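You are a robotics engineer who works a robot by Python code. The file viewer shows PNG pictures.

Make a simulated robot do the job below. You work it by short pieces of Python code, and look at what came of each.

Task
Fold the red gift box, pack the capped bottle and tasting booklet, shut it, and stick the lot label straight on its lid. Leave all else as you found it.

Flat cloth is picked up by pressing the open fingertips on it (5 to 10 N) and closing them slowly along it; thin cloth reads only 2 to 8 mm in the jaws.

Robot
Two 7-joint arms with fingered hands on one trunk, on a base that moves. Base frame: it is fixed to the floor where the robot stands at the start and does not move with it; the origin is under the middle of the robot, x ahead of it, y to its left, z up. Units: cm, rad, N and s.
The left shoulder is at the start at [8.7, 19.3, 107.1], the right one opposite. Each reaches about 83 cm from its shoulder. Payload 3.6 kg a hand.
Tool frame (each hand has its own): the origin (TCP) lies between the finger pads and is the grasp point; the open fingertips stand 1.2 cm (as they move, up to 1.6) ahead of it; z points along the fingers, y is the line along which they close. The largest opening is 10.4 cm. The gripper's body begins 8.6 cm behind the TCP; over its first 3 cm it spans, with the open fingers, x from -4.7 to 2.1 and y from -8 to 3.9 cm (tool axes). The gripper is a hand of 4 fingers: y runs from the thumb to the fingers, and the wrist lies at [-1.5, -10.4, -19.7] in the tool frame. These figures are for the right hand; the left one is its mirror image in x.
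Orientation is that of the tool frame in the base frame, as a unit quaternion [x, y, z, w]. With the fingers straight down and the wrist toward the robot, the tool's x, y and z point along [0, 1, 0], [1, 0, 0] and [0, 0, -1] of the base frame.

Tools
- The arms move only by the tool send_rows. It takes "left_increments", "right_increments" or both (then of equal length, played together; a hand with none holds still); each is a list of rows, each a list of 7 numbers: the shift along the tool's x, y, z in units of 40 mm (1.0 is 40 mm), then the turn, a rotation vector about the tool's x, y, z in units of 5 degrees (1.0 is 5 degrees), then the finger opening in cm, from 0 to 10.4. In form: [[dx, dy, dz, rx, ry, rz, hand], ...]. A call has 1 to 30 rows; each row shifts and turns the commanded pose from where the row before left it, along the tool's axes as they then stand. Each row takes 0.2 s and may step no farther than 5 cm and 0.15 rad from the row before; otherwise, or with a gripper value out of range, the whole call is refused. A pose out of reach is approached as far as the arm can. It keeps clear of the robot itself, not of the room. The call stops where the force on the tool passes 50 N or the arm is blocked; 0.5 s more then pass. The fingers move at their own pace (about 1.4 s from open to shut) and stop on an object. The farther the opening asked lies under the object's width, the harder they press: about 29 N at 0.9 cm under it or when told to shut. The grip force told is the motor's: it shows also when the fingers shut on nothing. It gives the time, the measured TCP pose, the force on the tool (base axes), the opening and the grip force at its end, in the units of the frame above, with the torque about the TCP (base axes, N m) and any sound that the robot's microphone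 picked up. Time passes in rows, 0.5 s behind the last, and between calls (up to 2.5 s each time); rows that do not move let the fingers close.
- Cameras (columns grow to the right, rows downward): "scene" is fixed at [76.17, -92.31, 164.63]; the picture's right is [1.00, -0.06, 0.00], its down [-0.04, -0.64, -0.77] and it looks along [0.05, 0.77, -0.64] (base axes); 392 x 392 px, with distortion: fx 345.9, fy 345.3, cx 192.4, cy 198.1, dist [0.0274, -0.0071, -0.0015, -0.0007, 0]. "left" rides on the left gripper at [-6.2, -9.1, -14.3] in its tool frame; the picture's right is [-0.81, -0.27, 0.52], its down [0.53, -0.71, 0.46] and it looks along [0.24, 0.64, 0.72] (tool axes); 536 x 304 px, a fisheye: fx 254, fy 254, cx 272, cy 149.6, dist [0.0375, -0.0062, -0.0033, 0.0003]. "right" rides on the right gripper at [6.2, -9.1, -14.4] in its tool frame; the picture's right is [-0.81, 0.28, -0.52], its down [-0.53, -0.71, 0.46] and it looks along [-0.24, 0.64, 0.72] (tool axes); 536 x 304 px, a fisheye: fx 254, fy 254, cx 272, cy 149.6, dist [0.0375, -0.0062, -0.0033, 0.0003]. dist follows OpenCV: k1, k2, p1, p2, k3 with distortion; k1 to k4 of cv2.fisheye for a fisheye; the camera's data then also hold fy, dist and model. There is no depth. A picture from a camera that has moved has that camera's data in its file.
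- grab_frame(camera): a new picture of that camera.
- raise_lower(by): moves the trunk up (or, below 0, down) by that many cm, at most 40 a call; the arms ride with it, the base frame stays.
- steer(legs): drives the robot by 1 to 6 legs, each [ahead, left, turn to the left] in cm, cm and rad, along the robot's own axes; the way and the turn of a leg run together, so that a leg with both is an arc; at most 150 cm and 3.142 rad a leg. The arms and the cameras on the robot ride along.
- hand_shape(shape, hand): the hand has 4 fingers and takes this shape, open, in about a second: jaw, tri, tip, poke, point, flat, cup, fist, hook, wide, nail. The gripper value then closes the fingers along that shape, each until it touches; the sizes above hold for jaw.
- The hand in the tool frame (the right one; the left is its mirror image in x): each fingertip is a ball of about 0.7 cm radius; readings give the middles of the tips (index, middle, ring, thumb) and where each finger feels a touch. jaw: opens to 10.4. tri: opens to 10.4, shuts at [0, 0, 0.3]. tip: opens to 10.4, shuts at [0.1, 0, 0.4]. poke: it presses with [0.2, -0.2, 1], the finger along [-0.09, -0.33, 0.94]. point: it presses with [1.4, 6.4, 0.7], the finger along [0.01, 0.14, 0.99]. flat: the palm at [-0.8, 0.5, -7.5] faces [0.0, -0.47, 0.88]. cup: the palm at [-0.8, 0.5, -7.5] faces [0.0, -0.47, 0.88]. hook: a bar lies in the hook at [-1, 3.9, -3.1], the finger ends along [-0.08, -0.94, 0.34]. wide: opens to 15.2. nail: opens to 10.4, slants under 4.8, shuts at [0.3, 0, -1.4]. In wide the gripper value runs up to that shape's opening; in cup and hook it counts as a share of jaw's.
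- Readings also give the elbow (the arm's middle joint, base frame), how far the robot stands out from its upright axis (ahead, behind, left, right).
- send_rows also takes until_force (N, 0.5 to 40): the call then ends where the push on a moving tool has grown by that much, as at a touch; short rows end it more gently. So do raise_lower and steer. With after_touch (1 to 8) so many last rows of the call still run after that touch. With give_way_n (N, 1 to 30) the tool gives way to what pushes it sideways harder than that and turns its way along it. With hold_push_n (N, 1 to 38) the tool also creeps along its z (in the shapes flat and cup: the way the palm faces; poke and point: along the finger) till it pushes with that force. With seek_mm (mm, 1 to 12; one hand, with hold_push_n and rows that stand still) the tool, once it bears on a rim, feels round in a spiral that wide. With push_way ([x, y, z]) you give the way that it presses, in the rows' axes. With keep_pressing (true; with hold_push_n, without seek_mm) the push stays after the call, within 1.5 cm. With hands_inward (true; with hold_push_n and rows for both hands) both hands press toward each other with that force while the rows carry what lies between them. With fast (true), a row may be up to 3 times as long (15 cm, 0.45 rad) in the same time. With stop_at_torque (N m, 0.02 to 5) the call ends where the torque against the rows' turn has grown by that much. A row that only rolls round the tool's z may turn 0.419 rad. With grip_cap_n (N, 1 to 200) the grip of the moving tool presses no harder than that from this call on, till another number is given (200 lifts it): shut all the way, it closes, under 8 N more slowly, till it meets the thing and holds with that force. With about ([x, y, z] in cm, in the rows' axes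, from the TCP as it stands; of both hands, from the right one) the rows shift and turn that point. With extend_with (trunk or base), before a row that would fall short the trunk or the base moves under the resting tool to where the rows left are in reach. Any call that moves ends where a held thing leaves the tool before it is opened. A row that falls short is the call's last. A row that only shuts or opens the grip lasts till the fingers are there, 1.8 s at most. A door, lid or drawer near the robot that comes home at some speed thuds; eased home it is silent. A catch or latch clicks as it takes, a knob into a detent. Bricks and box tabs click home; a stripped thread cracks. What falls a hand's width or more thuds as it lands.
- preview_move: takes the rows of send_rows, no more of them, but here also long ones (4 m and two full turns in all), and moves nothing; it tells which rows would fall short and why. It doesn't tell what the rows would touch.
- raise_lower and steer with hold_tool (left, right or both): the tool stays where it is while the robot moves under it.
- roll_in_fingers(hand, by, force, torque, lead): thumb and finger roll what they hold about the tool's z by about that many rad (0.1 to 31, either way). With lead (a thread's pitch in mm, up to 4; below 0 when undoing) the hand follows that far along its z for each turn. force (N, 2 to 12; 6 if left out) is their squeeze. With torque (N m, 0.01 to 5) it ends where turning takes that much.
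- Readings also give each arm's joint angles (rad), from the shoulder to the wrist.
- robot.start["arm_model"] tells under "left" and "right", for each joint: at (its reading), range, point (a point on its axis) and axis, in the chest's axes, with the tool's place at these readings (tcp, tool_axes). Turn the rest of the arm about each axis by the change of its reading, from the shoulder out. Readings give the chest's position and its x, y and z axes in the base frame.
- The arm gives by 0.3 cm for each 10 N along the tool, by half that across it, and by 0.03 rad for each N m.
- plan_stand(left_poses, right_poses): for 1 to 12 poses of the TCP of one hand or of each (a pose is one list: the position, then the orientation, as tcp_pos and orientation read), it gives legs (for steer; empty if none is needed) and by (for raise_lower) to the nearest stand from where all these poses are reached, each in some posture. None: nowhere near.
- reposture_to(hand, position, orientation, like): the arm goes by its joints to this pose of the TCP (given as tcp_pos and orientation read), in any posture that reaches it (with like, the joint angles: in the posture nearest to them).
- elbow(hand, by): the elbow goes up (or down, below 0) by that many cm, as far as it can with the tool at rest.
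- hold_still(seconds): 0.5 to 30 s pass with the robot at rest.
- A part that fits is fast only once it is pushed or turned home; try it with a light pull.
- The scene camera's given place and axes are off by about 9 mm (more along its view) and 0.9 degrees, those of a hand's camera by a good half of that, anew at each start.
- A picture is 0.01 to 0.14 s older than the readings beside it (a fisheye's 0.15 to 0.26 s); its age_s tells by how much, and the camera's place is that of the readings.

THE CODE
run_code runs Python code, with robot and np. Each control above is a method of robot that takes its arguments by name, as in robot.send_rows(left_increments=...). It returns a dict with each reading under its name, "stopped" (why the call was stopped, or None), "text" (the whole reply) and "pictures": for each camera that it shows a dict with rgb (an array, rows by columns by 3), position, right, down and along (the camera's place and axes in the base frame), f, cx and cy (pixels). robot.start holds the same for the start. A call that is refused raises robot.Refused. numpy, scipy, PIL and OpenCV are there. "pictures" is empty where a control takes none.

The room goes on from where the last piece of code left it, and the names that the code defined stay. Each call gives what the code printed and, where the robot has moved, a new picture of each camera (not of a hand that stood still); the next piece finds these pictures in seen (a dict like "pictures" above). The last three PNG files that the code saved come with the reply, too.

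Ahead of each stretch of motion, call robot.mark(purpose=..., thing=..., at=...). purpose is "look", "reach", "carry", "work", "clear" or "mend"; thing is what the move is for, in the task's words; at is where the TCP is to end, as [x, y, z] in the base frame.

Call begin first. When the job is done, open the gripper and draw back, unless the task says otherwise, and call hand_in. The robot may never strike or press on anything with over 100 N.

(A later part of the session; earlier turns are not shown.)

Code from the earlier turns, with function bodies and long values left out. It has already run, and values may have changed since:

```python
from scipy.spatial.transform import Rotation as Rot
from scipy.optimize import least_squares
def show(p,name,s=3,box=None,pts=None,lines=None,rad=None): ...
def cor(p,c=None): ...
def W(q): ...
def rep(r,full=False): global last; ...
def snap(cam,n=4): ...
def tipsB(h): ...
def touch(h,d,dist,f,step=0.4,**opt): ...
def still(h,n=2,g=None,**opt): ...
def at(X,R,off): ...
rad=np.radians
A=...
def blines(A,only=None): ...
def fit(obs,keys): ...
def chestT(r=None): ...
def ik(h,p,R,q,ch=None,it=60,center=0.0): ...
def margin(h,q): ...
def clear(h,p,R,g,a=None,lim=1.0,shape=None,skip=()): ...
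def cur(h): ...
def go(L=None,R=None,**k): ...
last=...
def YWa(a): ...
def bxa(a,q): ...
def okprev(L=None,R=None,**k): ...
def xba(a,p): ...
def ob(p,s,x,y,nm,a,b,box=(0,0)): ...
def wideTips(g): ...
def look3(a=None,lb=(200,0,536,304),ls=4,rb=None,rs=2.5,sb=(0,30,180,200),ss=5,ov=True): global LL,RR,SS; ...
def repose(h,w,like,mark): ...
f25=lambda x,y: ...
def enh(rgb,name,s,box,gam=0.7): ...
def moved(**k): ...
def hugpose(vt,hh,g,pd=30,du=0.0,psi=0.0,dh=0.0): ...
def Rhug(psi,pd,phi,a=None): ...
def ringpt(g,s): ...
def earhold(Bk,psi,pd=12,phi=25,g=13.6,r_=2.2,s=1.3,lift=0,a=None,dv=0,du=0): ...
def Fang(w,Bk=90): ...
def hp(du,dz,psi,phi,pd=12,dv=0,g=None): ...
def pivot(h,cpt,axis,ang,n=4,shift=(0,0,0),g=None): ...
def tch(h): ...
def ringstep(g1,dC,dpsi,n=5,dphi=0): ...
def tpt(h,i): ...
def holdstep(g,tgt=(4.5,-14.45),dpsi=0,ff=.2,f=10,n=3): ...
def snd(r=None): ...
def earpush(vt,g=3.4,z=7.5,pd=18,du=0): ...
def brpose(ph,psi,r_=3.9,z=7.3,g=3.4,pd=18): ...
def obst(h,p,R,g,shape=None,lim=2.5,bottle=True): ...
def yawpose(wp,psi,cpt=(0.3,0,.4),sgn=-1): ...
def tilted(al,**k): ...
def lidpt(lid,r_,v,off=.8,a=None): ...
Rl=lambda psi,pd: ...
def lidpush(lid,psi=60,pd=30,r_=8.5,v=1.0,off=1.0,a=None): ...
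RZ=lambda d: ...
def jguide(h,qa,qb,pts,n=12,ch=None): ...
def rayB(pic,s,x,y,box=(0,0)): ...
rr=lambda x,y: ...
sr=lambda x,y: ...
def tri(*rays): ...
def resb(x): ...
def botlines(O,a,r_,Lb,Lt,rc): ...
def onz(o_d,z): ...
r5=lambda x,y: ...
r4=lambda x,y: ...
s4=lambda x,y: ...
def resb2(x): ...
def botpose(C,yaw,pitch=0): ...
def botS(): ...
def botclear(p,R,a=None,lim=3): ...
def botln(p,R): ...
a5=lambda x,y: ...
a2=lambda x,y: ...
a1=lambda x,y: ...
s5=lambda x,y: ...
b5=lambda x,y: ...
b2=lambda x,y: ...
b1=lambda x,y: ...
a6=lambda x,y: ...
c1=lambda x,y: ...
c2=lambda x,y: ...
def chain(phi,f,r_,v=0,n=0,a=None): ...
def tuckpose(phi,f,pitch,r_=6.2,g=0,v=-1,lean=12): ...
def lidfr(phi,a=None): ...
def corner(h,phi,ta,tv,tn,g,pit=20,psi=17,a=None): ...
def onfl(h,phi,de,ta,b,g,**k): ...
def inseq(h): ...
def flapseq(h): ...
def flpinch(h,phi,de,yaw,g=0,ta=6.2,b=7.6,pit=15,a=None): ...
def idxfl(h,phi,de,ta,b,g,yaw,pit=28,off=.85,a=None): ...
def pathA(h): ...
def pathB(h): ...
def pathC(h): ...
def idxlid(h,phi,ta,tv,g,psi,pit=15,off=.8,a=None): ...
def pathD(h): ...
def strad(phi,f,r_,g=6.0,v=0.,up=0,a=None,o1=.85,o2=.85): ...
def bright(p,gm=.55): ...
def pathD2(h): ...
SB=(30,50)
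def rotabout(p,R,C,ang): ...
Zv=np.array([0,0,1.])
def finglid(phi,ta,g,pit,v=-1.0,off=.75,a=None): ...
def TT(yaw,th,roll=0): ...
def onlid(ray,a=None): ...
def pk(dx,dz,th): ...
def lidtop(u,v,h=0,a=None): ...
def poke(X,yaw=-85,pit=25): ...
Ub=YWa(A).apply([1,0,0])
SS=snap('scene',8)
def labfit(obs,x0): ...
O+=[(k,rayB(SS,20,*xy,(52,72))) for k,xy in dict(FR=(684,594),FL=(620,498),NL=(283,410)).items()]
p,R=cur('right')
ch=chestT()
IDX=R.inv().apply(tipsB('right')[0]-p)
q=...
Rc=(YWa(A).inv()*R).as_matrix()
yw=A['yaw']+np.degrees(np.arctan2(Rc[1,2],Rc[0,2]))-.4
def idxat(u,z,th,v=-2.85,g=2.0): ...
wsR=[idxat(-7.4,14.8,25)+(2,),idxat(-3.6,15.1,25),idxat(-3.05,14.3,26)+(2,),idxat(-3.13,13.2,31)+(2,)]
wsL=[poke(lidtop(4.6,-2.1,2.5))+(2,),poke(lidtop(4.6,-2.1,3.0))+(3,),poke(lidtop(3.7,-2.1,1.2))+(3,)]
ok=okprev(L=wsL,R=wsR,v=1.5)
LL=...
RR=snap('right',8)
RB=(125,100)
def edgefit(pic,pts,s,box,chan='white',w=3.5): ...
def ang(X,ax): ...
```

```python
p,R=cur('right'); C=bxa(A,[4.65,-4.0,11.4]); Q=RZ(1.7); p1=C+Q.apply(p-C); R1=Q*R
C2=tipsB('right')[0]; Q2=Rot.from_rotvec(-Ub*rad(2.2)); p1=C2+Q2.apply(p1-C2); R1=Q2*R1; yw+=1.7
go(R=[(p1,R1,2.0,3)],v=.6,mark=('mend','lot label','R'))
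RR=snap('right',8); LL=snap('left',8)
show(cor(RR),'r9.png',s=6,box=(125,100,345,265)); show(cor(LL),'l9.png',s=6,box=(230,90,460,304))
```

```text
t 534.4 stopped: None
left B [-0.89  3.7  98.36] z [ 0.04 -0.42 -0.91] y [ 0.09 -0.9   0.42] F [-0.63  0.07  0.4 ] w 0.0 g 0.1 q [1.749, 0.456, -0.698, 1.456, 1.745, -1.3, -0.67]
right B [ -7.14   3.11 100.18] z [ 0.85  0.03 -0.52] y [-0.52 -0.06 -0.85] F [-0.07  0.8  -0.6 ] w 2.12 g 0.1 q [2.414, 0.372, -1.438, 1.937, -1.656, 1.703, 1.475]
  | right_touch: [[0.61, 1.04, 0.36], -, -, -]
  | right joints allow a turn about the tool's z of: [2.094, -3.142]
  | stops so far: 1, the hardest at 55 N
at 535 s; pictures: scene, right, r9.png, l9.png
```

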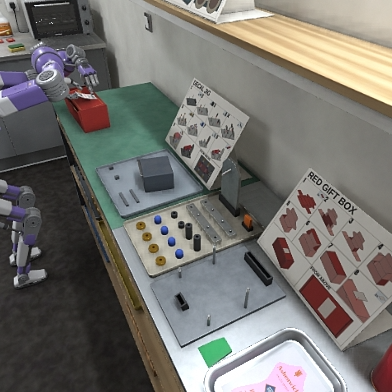

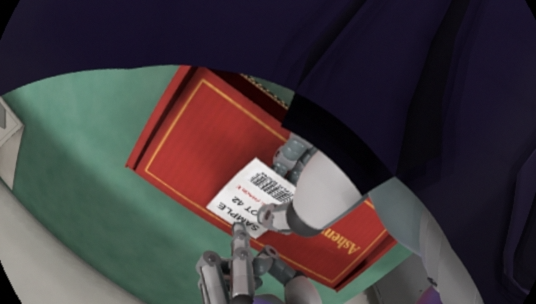

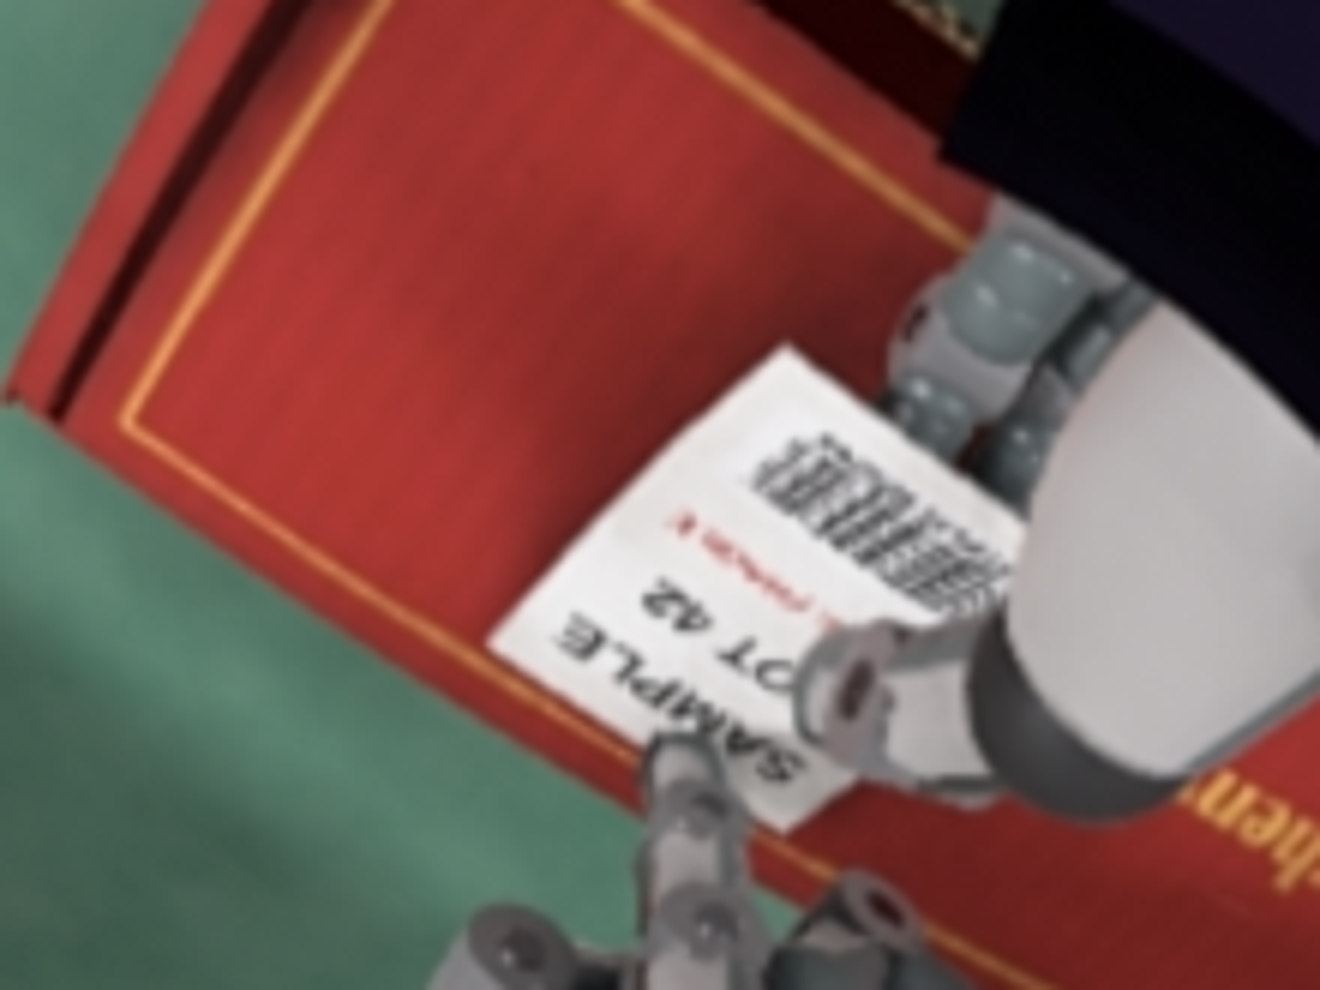

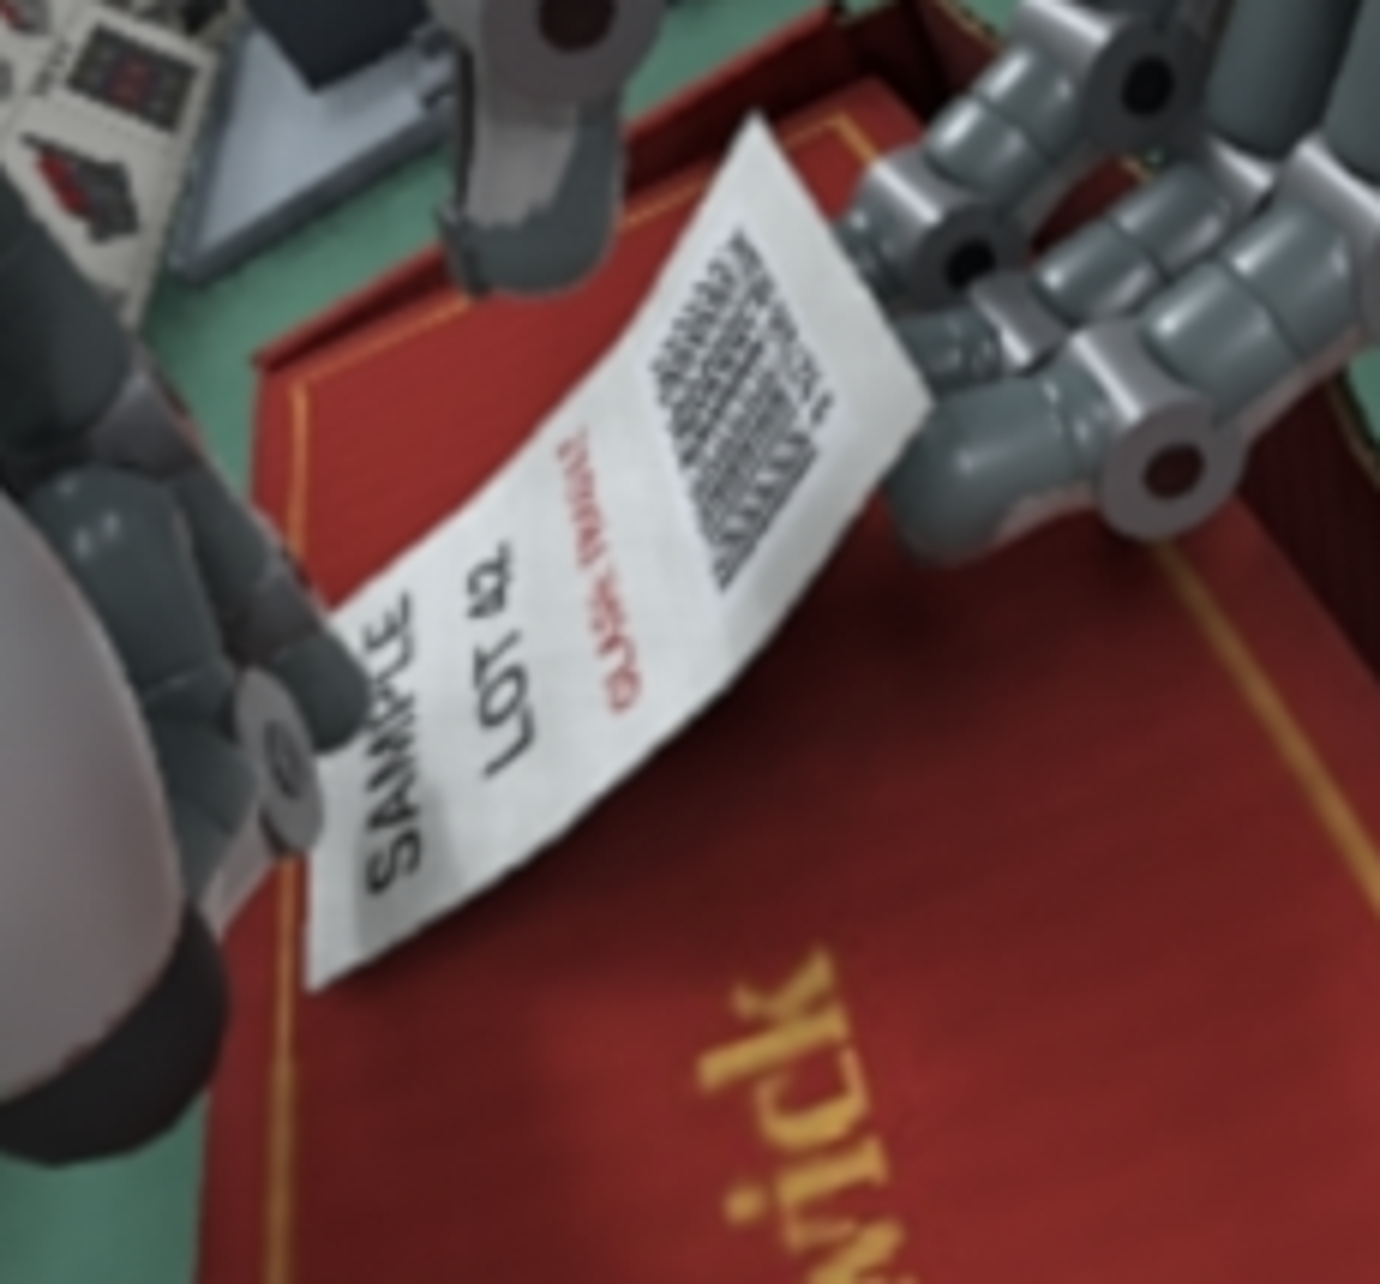

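```python
w=poke(lidtop(3.9,-2.0,0)); robot.mark(purpose='work',thing='lot label',at=[round(float(x),1) for x in W(poke(lidtop(2.2,-2.0,0))[0])])
p,R=cur('left'); d=w[0]-p; print(d)
r=touch('left',d,np.linalg.norm(d)+.4,3,step=.3)
r=still('left',5,hold_push_n=7); tch('left')
def wipe(pts,f,step=.5,**k):
    "left fingertip along lid points (u,v), pressing with f"
    p,R=cur('left'); c=xba(A,at(p,R,[0,0,0])+R.apply([-.2,-.2,1])); P_=[lidtop(c[0],c[1])]+[lidtop(*q) for q in pts]; rows=[]
    for a_,b_ in zip(P_[:-1],P_[1:]):
        n=max(1,int(np.ceil(np.linalg.norm(b_-a_)/step))); rows+=[[*map(float,R.inv().apply(b_-a_)/n/4),0,0,0,0.]]*n
    rows+=[[0,0,0,0,0,0,0.]]*k.pop('tail',0)
    return rep(robot.send_rows(left_increments=rows,hold_push_n=f,**k))
r=wipe([(2.3,-2.0)],6,step=.4,tail=2,keep_pressing=True); tch('left'); tch('right')
RR=snap('right',8); LL=snap('left',8)
show(cor(RR),'r9.png',s=6,box=(125,100,345,265)); show(cor(LL),'l9.png',s=6,box=(230,60,460,274))
```

```text
[ 0.29  0.02 -0.89]
t 536.3 stopped: stopped in row 5 (left hand): the force on the tool changed by as much as was asked; the commanded pose now lies on the row's line, as far along as the tool got
left B [-0.48  3.65 97.37] z [ 0.04 -0.42 -0.91] y [ 0.09 -0.9   0.42] F [ 0.24 -0.66  0.6 ] w 0.0 g 0.0 q [1.733, 0.45, -0.7, 1.438, 1.74, -1.295, -0.696]
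right B [ -7.12   3.12 100.16] z [ 0.85  0.03 -0.52] y [-0.52 -0.06 -0.85] F [0.04 0.09 0.6 ] w 2.13 g 0.2 q [2.414, 0.372, -1.438, 1.937, -1.658, 1.703, 1.473]
  | left_touch: [[-0.15, -0.2, 0.96], -, -, -]
  | left joints allow a turn about the tool's z of: [1.222, -1.745]
  | stops so far: 1, the hardest at 55 N
  | stopped in row 5 (left hand): the force on the tool changed by as much as was asked; the commanded pose now lies on the row's line, as far along as the tool got
t 537.6 stopped: None
left B [-0.48  3.6  97.17] z [ 0.04 -0.43 -0.9 ] y [ 0.09 -0.9   0.43] F [-1.1   0.96  7.4 ] w 0.0 g 0.0 q [1.728, 0.45, -0.696, 1.438, 1.74, -1.292, -0.703]
right B [ -7.16   3.13 100.18] z [ 0.85  0.03 -0.52] y [-0.52 -0.06 -0.85] F [-0.3  -0.41 -0.4 ] w 2.13 g 0.0 q [2.414, 0.372, -1.438, 1.937, -1.658, 1.702, 1.473]
  | left_mean force: [-0.84, 0.65, 4.85]
  | left_touch: [[0.1, 0.15, 1.01], -, -, -]
  | right_mean force: [-0.17, -0.17, 0.06]
  | left joints allow a turn about the tool's z of: [1.222, -1.92]
  | stops so far: 1, the hardest at 55 N
left touch [ 4.33 -2.41 11.15]
[[4.02, -2.02, 11.84], [4.86, 0.64, 16.1], [6.39, 1.37, 16.8], [3.41, 0.11, 15.6]]
t 539.2 stopped: None
left B [-2.17  3.72 97.11] z [ 0.05 -0.42 -0.9 ] y [ 0.09 -0.9   0.43] F [ 1.37 -1.08  5.7 ] w 0.0 g 0.0 q [1.693, 0.483, -0.689, 1.534, 1.731, -1.272, -0.651]
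right B [ -7.13   3.1  100.17] z [ 0.85  0.03 -0.52] y [-0.52 -0.06 -0.85] F [ 0.32 -0.26  0.3 ] w 2.13 g 0.1 q [2.414, 0.372, -1.438, 1.937, -1.658, 1.702, 1.473]
  | left_mean force: [1.62, 0.52, 6.96]
  | left_still pressing with: 6
  | left_touch: [[0.08, 0.31, 0.98], -, -, -]
  | right_mean force: [0.11, -0.15, 0.06]
  | left joints allow a turn about the tool's z of: [2.094, -1.222]
  | stops so far: 1, the hardest at 55 N
left touch [ 2.64 -2.39 11.18]
[[2.34, -1.86, 11.78], [3.18, 0.79, 16.05], [4.7, 1.53, 16.75], [1.73, 0.26, 15.54]]
[[-3.06, -2.89, 13.31], [-3.05, -1.19, 13.21], [-3.54, 0.34, 13.34], [-1.29, -2.12, 16.37]]
at 539 s; pictures: scene, left, r9.png, l9.png
```

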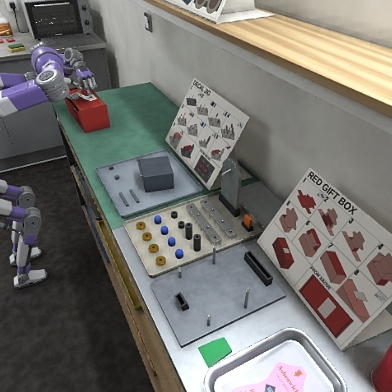

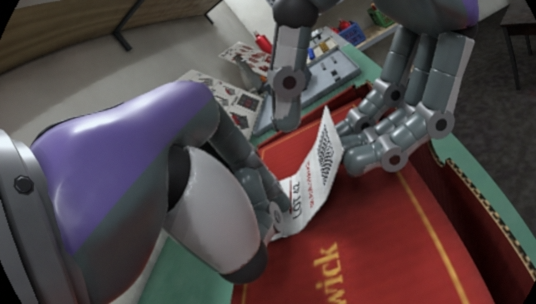

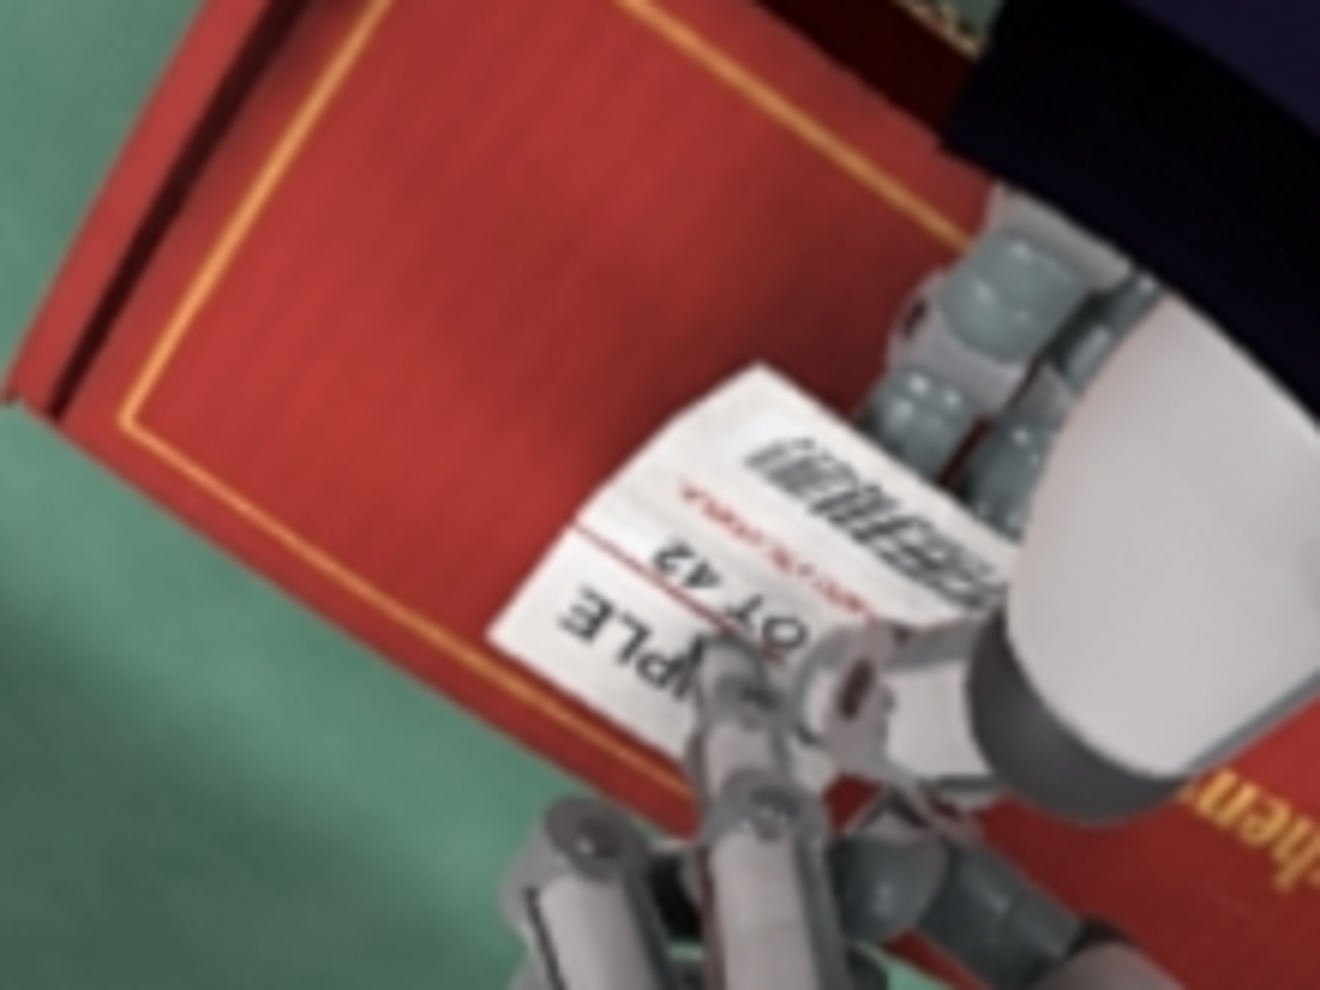

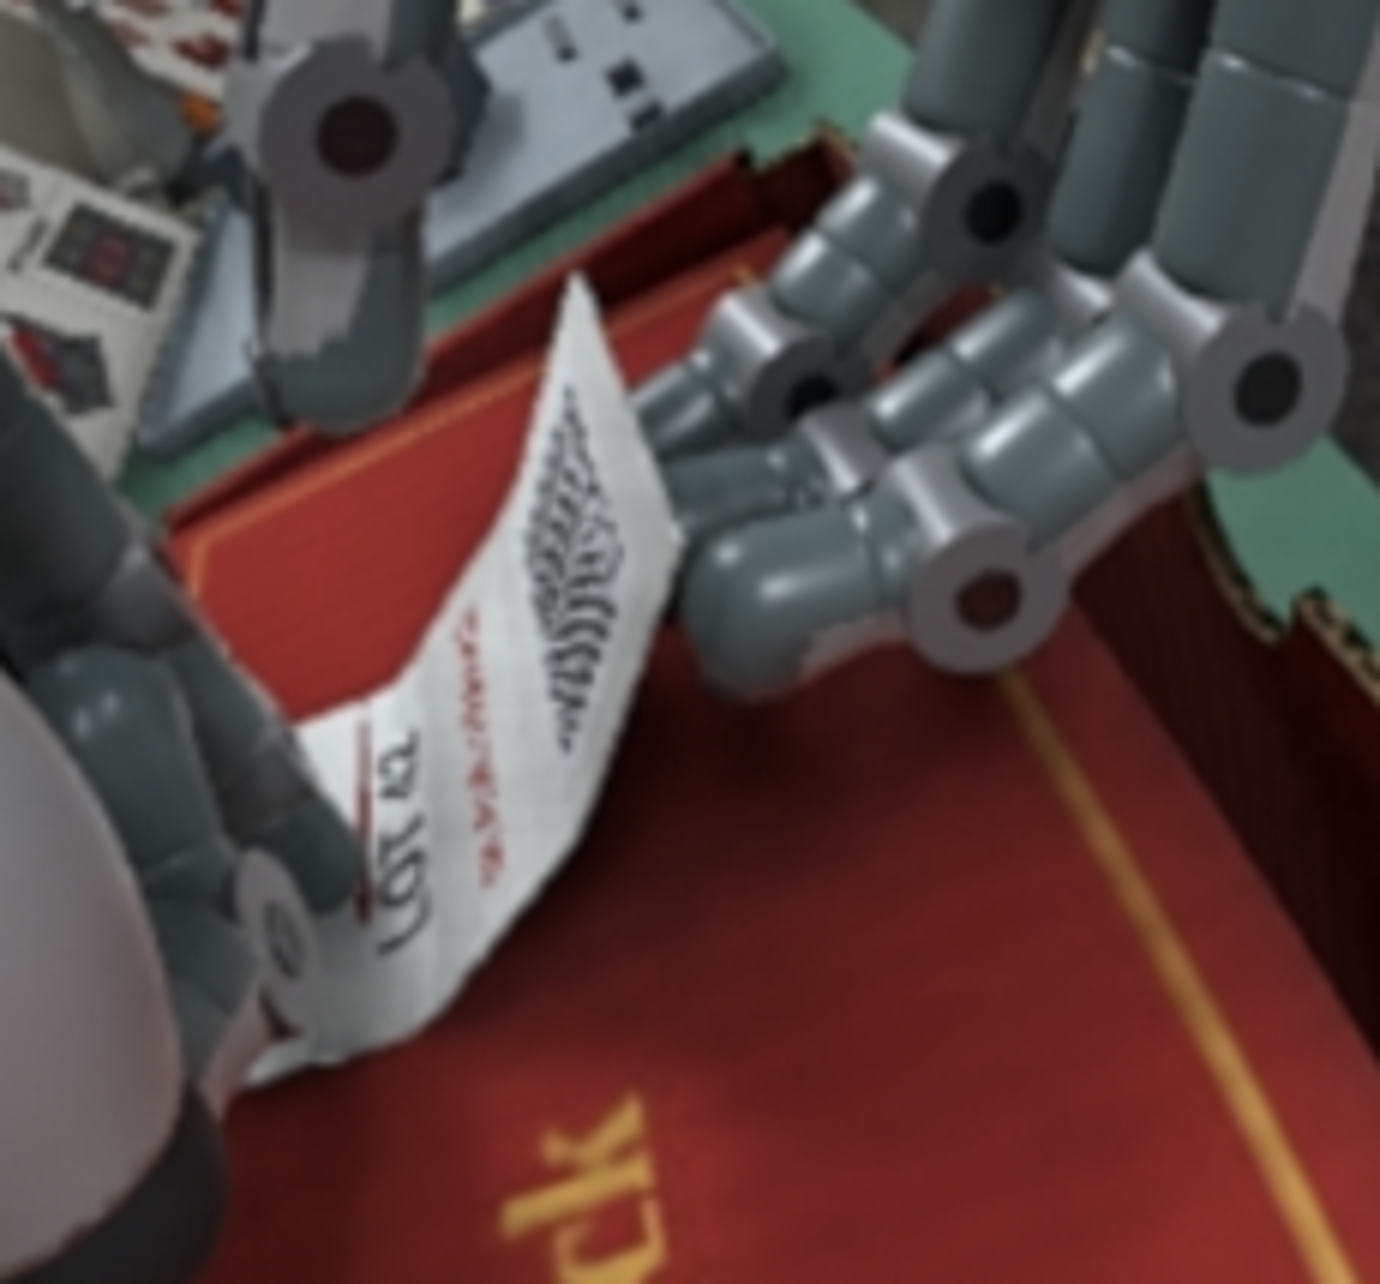

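```python
p,R=cur('right'); ws=[(p-Ub*1.2-Zv*.2,R,2.0,3),(p-Ub*3.2+Zv*.3,R,2.0,3)]
for w in ws: print(clear('right',*w[:3],dict(A,tuck=80),1.5,'wide'))
ok=okprev(R=ws,v=.8); print(ok)
if ok[0]:
    r=go(R=ws,v=.8,mark=('clear','lot label','R'),until_force=3); tch('right')
    RR=snap('right',8); LL=snap('left',8)
    show(cor(RR),'r9.png',s=6,box=(125,100,345,304)); show(cor(LL),'l9.png',s=6,box=(230,60,460,274))
```

```text
{'F:middletip': 1.2}
{}
(True, 8, 'every row is in reach')
t 541.3 stopped: None
left B [-2.2   3.68 97.05] z [ 0.04 -0.43 -0.9 ] y [ 0.09 -0.9   0.43] F [ 1.4  -0.55  7.  ] w 0.0 g 0.0 q [1.693, 0.483, -0.689, 1.534, 1.731, -1.272, -0.651]
right B [-10.38   2.97 100.56] z [ 0.86  0.03 -0.52] y [-0.52 -0.06 -0.85] F [-0.27 -0.1  -0.5 ] w 2.13 g 0.1 q [2.429, 0.375, -1.412, 2.04, -1.616, 1.733, 1.574]
  | left_still pressing with: 6
  | left_touch: [[0.12, 0.24, 0.96], -, -, -]
  | right joints allow a turn about the tool's z of: [1.745, -2.967]
  | stops so far: 1, the hardest at 55 N
[[-6.31, -2.96, 13.7], [-6.3, -1.26, 13.6], [-6.79, 0.27, 13.73], [-4.55, -2.19, 16.76]]
at 541 s; pictures: scene, right, r9.png, l9.png
```

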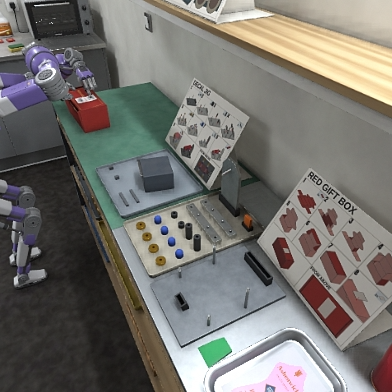

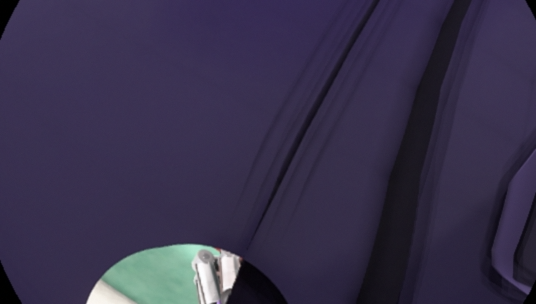

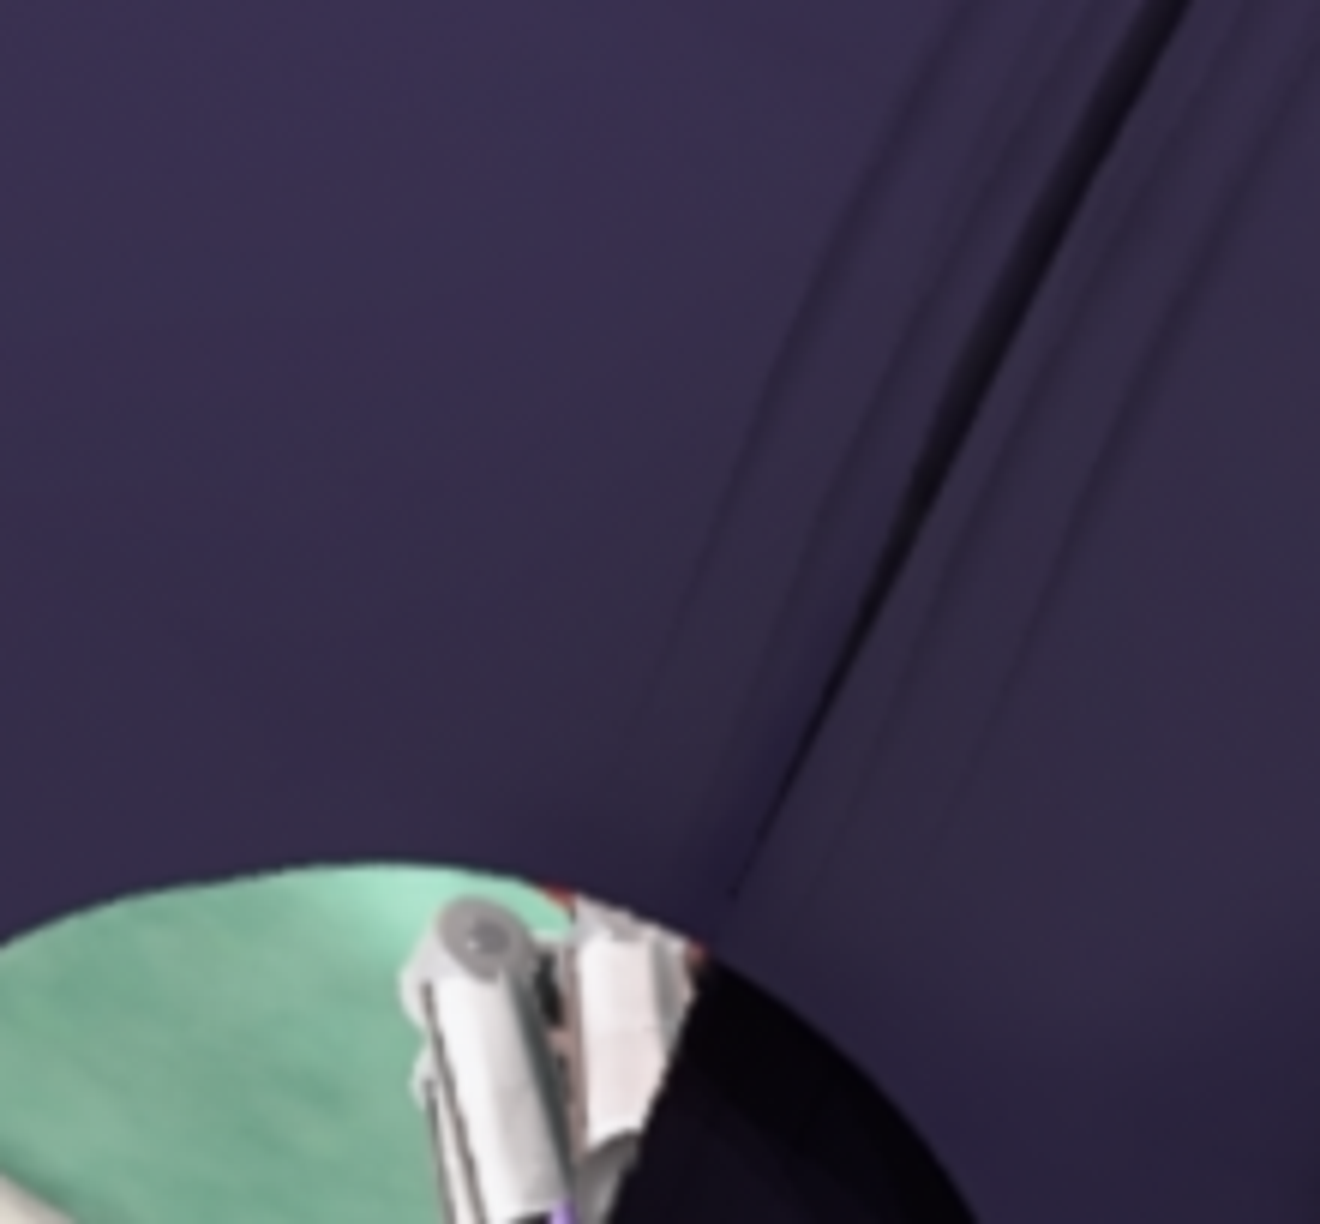

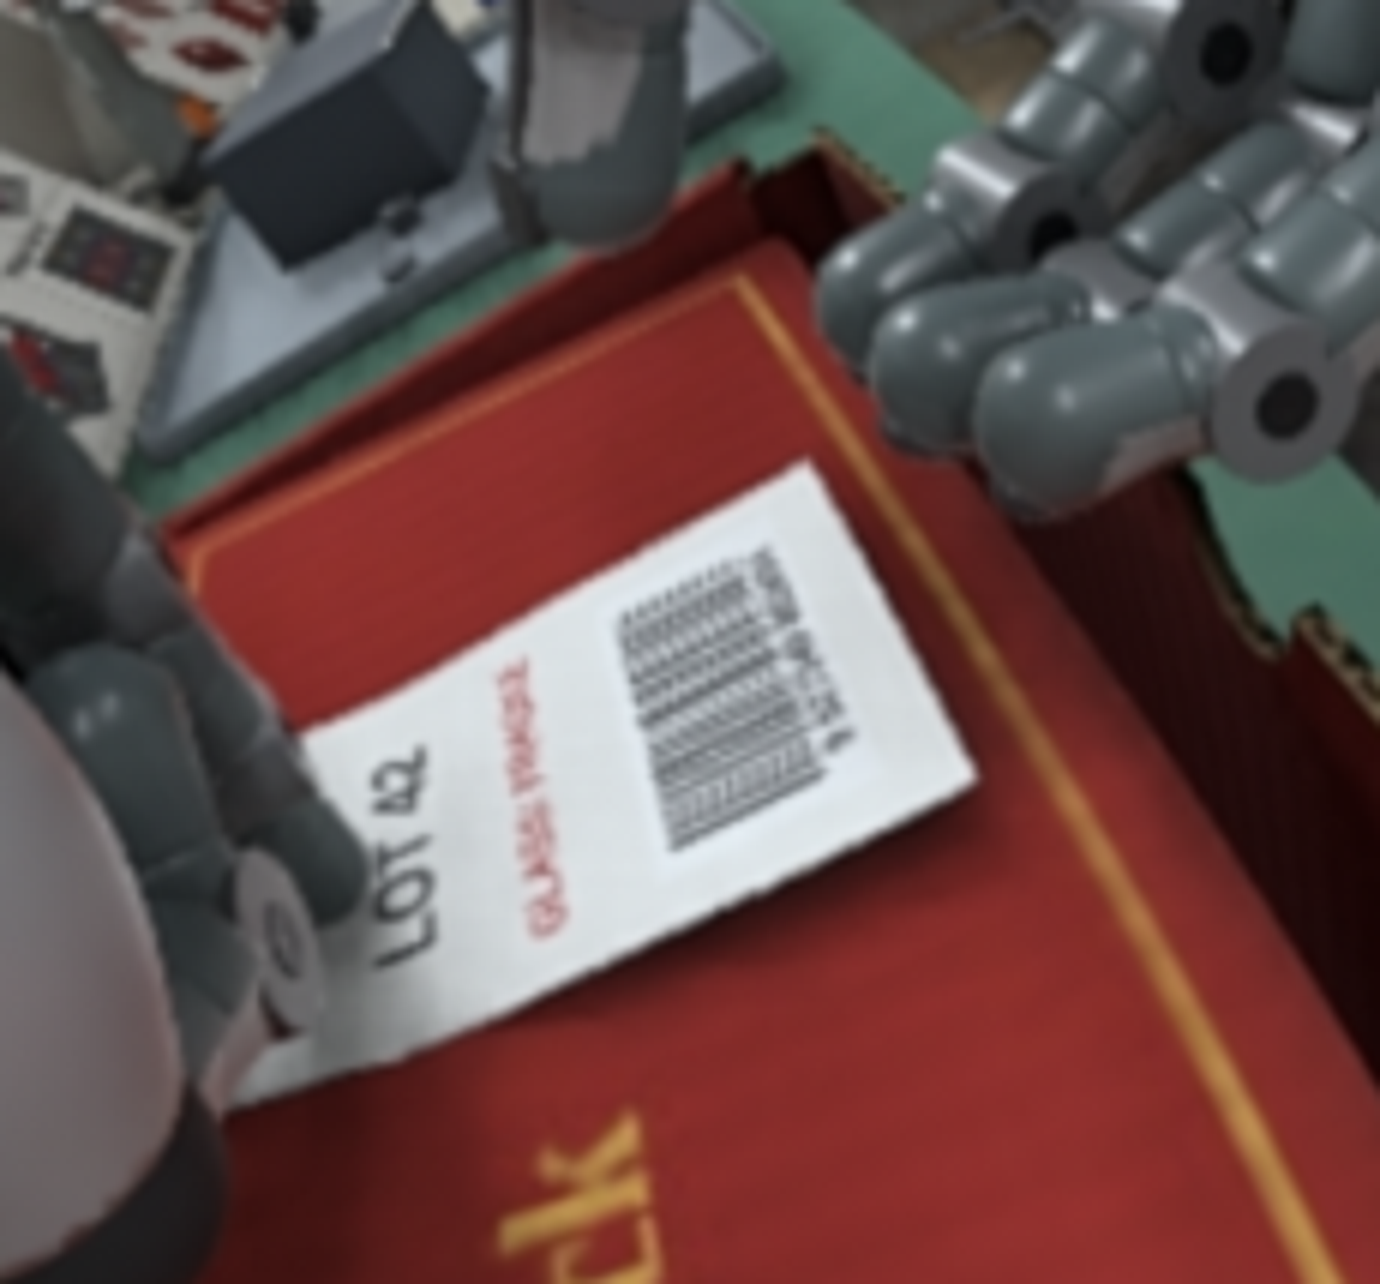

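```python
p,R=cur('right'); Rn=TT(A['yaw']+5,35)
ws=[(p-Ub*1.5+Zv*3+[0,-3,0],R,3.0),(np.array([-13,-14,106.]),Rn,4.0)]
ok=okprev(R=ws); print(ok)
if ok[0]:
    go(R=ws,mark=('clear','lot label','R'))
    p,R=cur('left'); c=xba(A,p+R.apply([-.2,-.2,1])); d=lidtop(-3.8,-2.0)-lidtop(c[0],c[1])-Zv*.2
    robot.mark(purpose='work',thing='lot label',at=[round(float(x),1) for x in W(p+d)])
    rows=[[*map(float,R.inv().apply(d)/12/4),0,0,0,0.]]*12+[[0,0,0,0,0,0,0.]]*2
    r=rep(robot.send_rows(left_increments=rows)); tch('left')
    look3(A,lb=(200,60,480,304),ls=5,ov=False,sb=(30,50,130,150),ss=8)
```

```text
(True, 7, 'every row is in reach')
t 543.1 stopped: None
left B [-2.3   3.77 97.16] z [ 0.04 -0.43 -0.9 ] y [ 0.09 -0.9   0.43] F [-1.82 -2.24  6.5 ] w 0.0 g 0.1 q [1.691, 0.483, -0.689, 1.534, 1.733, -1.274, -0.653]
right B [-12.94 -14.09 106.  ] z [ 0.81  0.1  -0.57] y [-0.57 -0.07 -0.82] F [-0.04 -0.09  0.6 ] w 4.04 g 0.1 q [2.517, 0.963, -1.274, 2.196, -1.344, 1.784, 1.147]
  | left_still pressing with: 6
  | left_touch: [[0.37, -0.01, 0.92], -, -, -]
  | right joints allow a turn about the tool's z of: [1.92, -1.396]
  | stops so far: 1, the hardest at 55 N
t 545.9 stopped: None
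left B [-8.18  3.42 96.18] z [ 0.04 -0.42 -0.91] y [ 0.09 -0.9   0.42] F [-0.03 -0.54  0.4 ] w 0.0 g 0.0 q [1.58, 0.583, -0.674, 1.831, 1.691, -1.213, -0.49]
right B [-12.88 -14.06 105.98] z [ 0.81  0.1  -0.57] y [-0.57 -0.07 -0.82] F [ 0.04  0.09 -0.2 ] w 4.04 g 0.0 q [2.517, 0.962, -1.274, 2.196, -1.344, 1.785, 1.15]
  | left_mean force: [-0.31, 0.1, 0.44]
  | right_mean force: [0.18, 0.62, 0.26]
  | left joints allow a turn about the tool's z of: [2.618, -3.142]
  | stops so far: 1, the hardest at 55 N
[[-3.86, -1.92, 10.68], [-2.83, 0.58, 15.13], [-1.3, 1.31, 15.83], [-4.28, 0.06, 14.62]]
at 546 s; pictures: scene, right, left, r9.png, l9.png, s9.png
```

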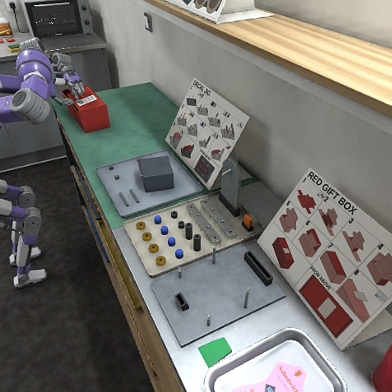

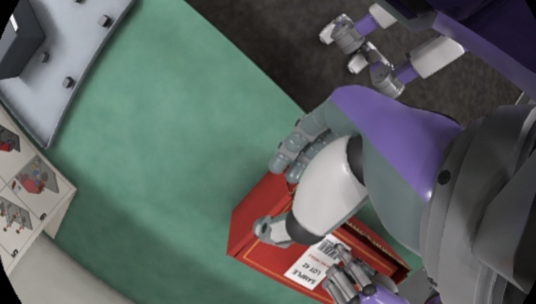

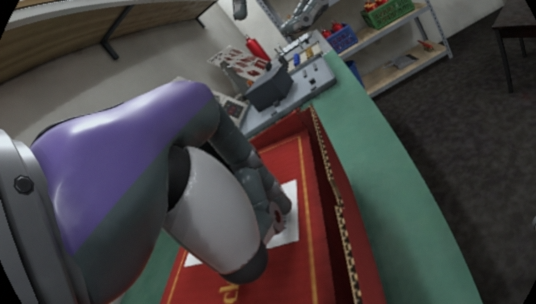

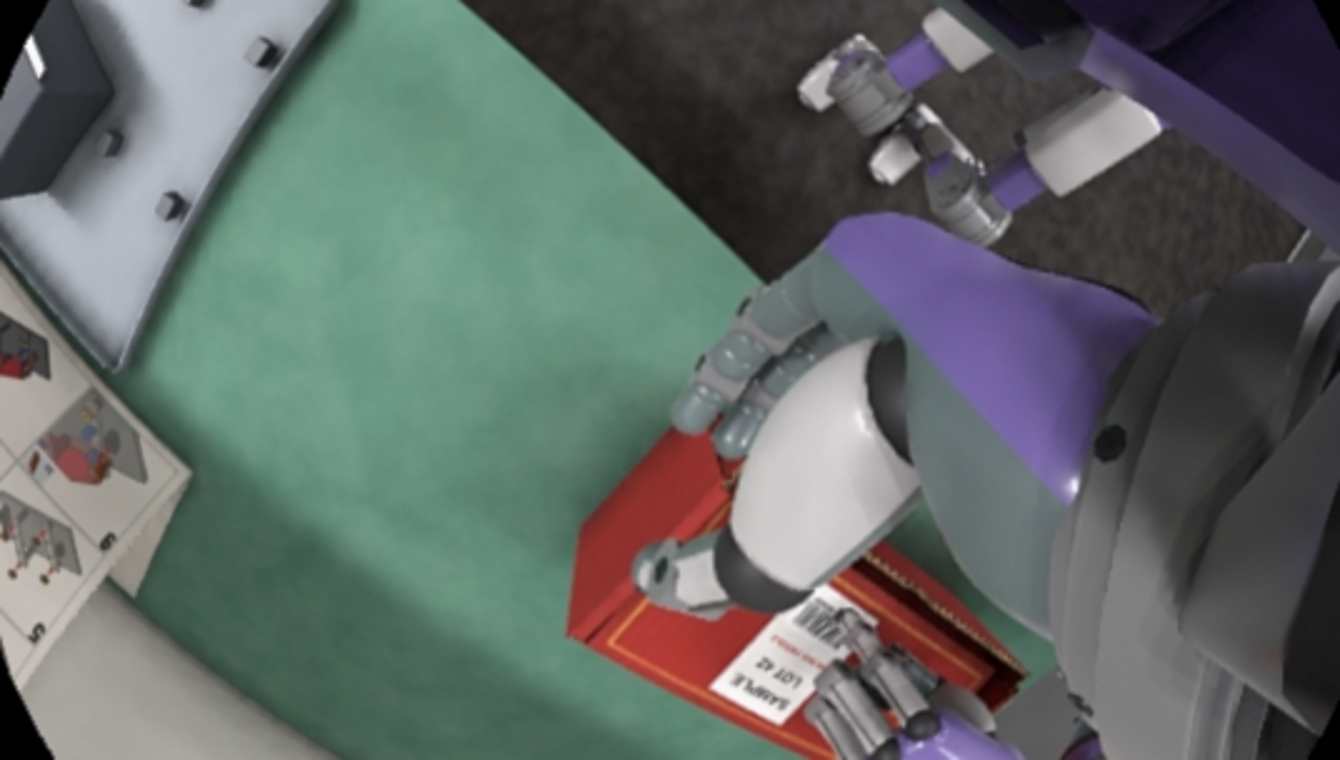

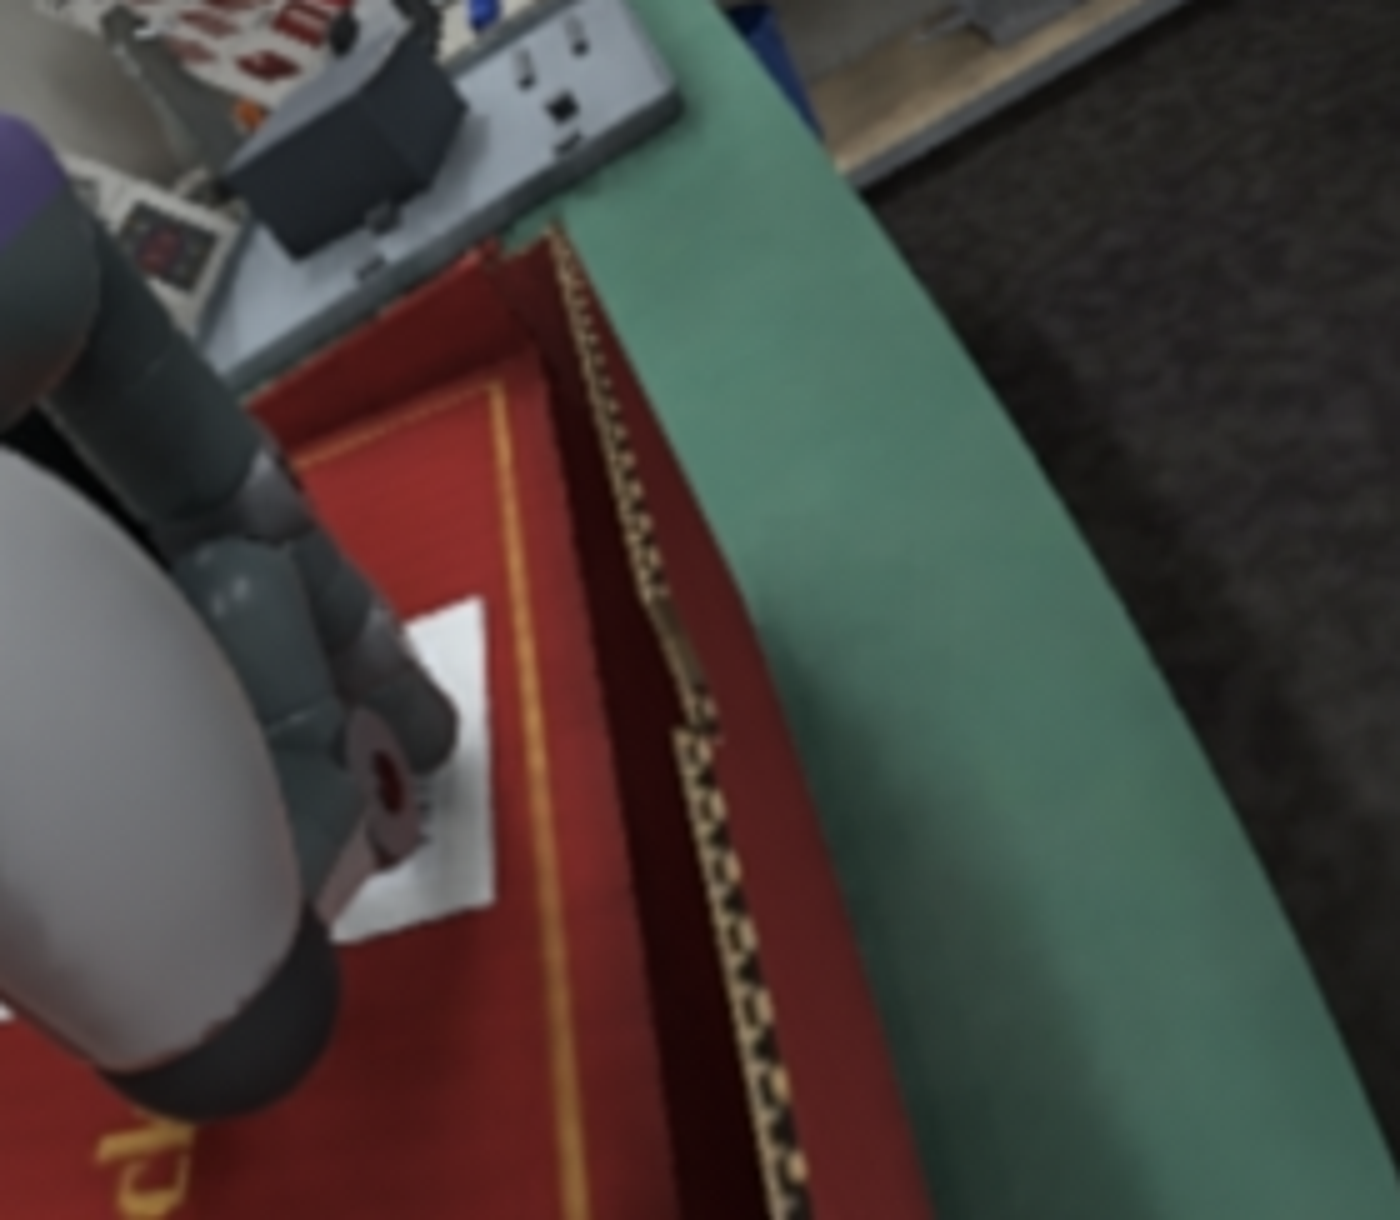

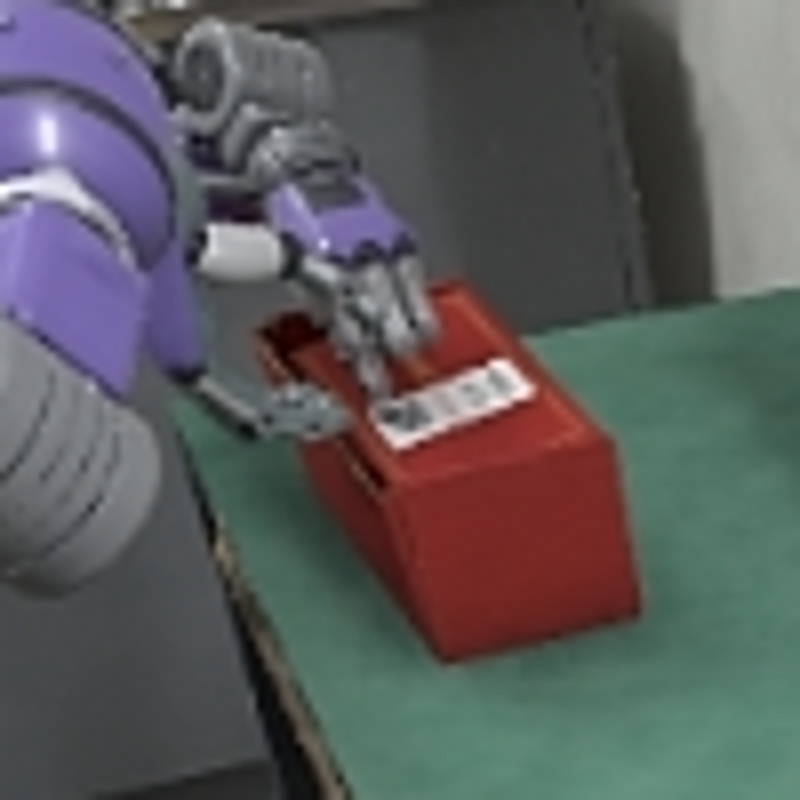

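```python
RR=snap('right',8); LL=snap('left',8); SS=snap('scene',8)
LB=(200,60)
obs=[ob(LL,5,536,345,'lid',-13.18,12.3,LB),ob(LL,5,553,226,'F',-13.95,11.35,LB),ob(LL,5,496,240,'iR',-5.95,0,LB),ob(LL,5,496,382,'lid',-12.15,11.38,LB),
     ob(RR,2.5,568,635,'oR',6.3,11.55),ob(RR,2.5,583,523,'base',-14.35,6.35),ob(RR,2.5,1027,675,'F',13.95,11.35),ob(RR,2.5,609,641,'lid',-12.15,1.3),
     ob(SS,8,643,613,'base',-14.35,6.3,SB),ob(SS,8,613,440,'oR',6.3,11.45,SB),ob(SS,8,446,663,'base',-14.35,-6.3,SB)]
fit(obs,['du','dv','yaw','lid','F'])
ln=blines(A,only=('F','B','lid','oL','oR','base')); show(cor(RR),'r9.png',s=7,box=(220,160,420,304)); show(cor(LL),'l9.png',s=5,box=(160,90,400,304),lines=ln)
```

```text
{'du': -4.83, 'dv': 5.74, 'yaw': 0.88, 'lid': 99.52, 'F': 83.61} res [ 0.2 -0.6 -0.4 -2.2 -2.2  3.4  0.5  0.2 -0.1  0.6 -1.7 -0.   0.1  0.3  1.4 -2.  -0.1 -0.1 -0.4 -1.  -1.2 -0. ]
at 546 s; pictures: r9.png, l9.png
```

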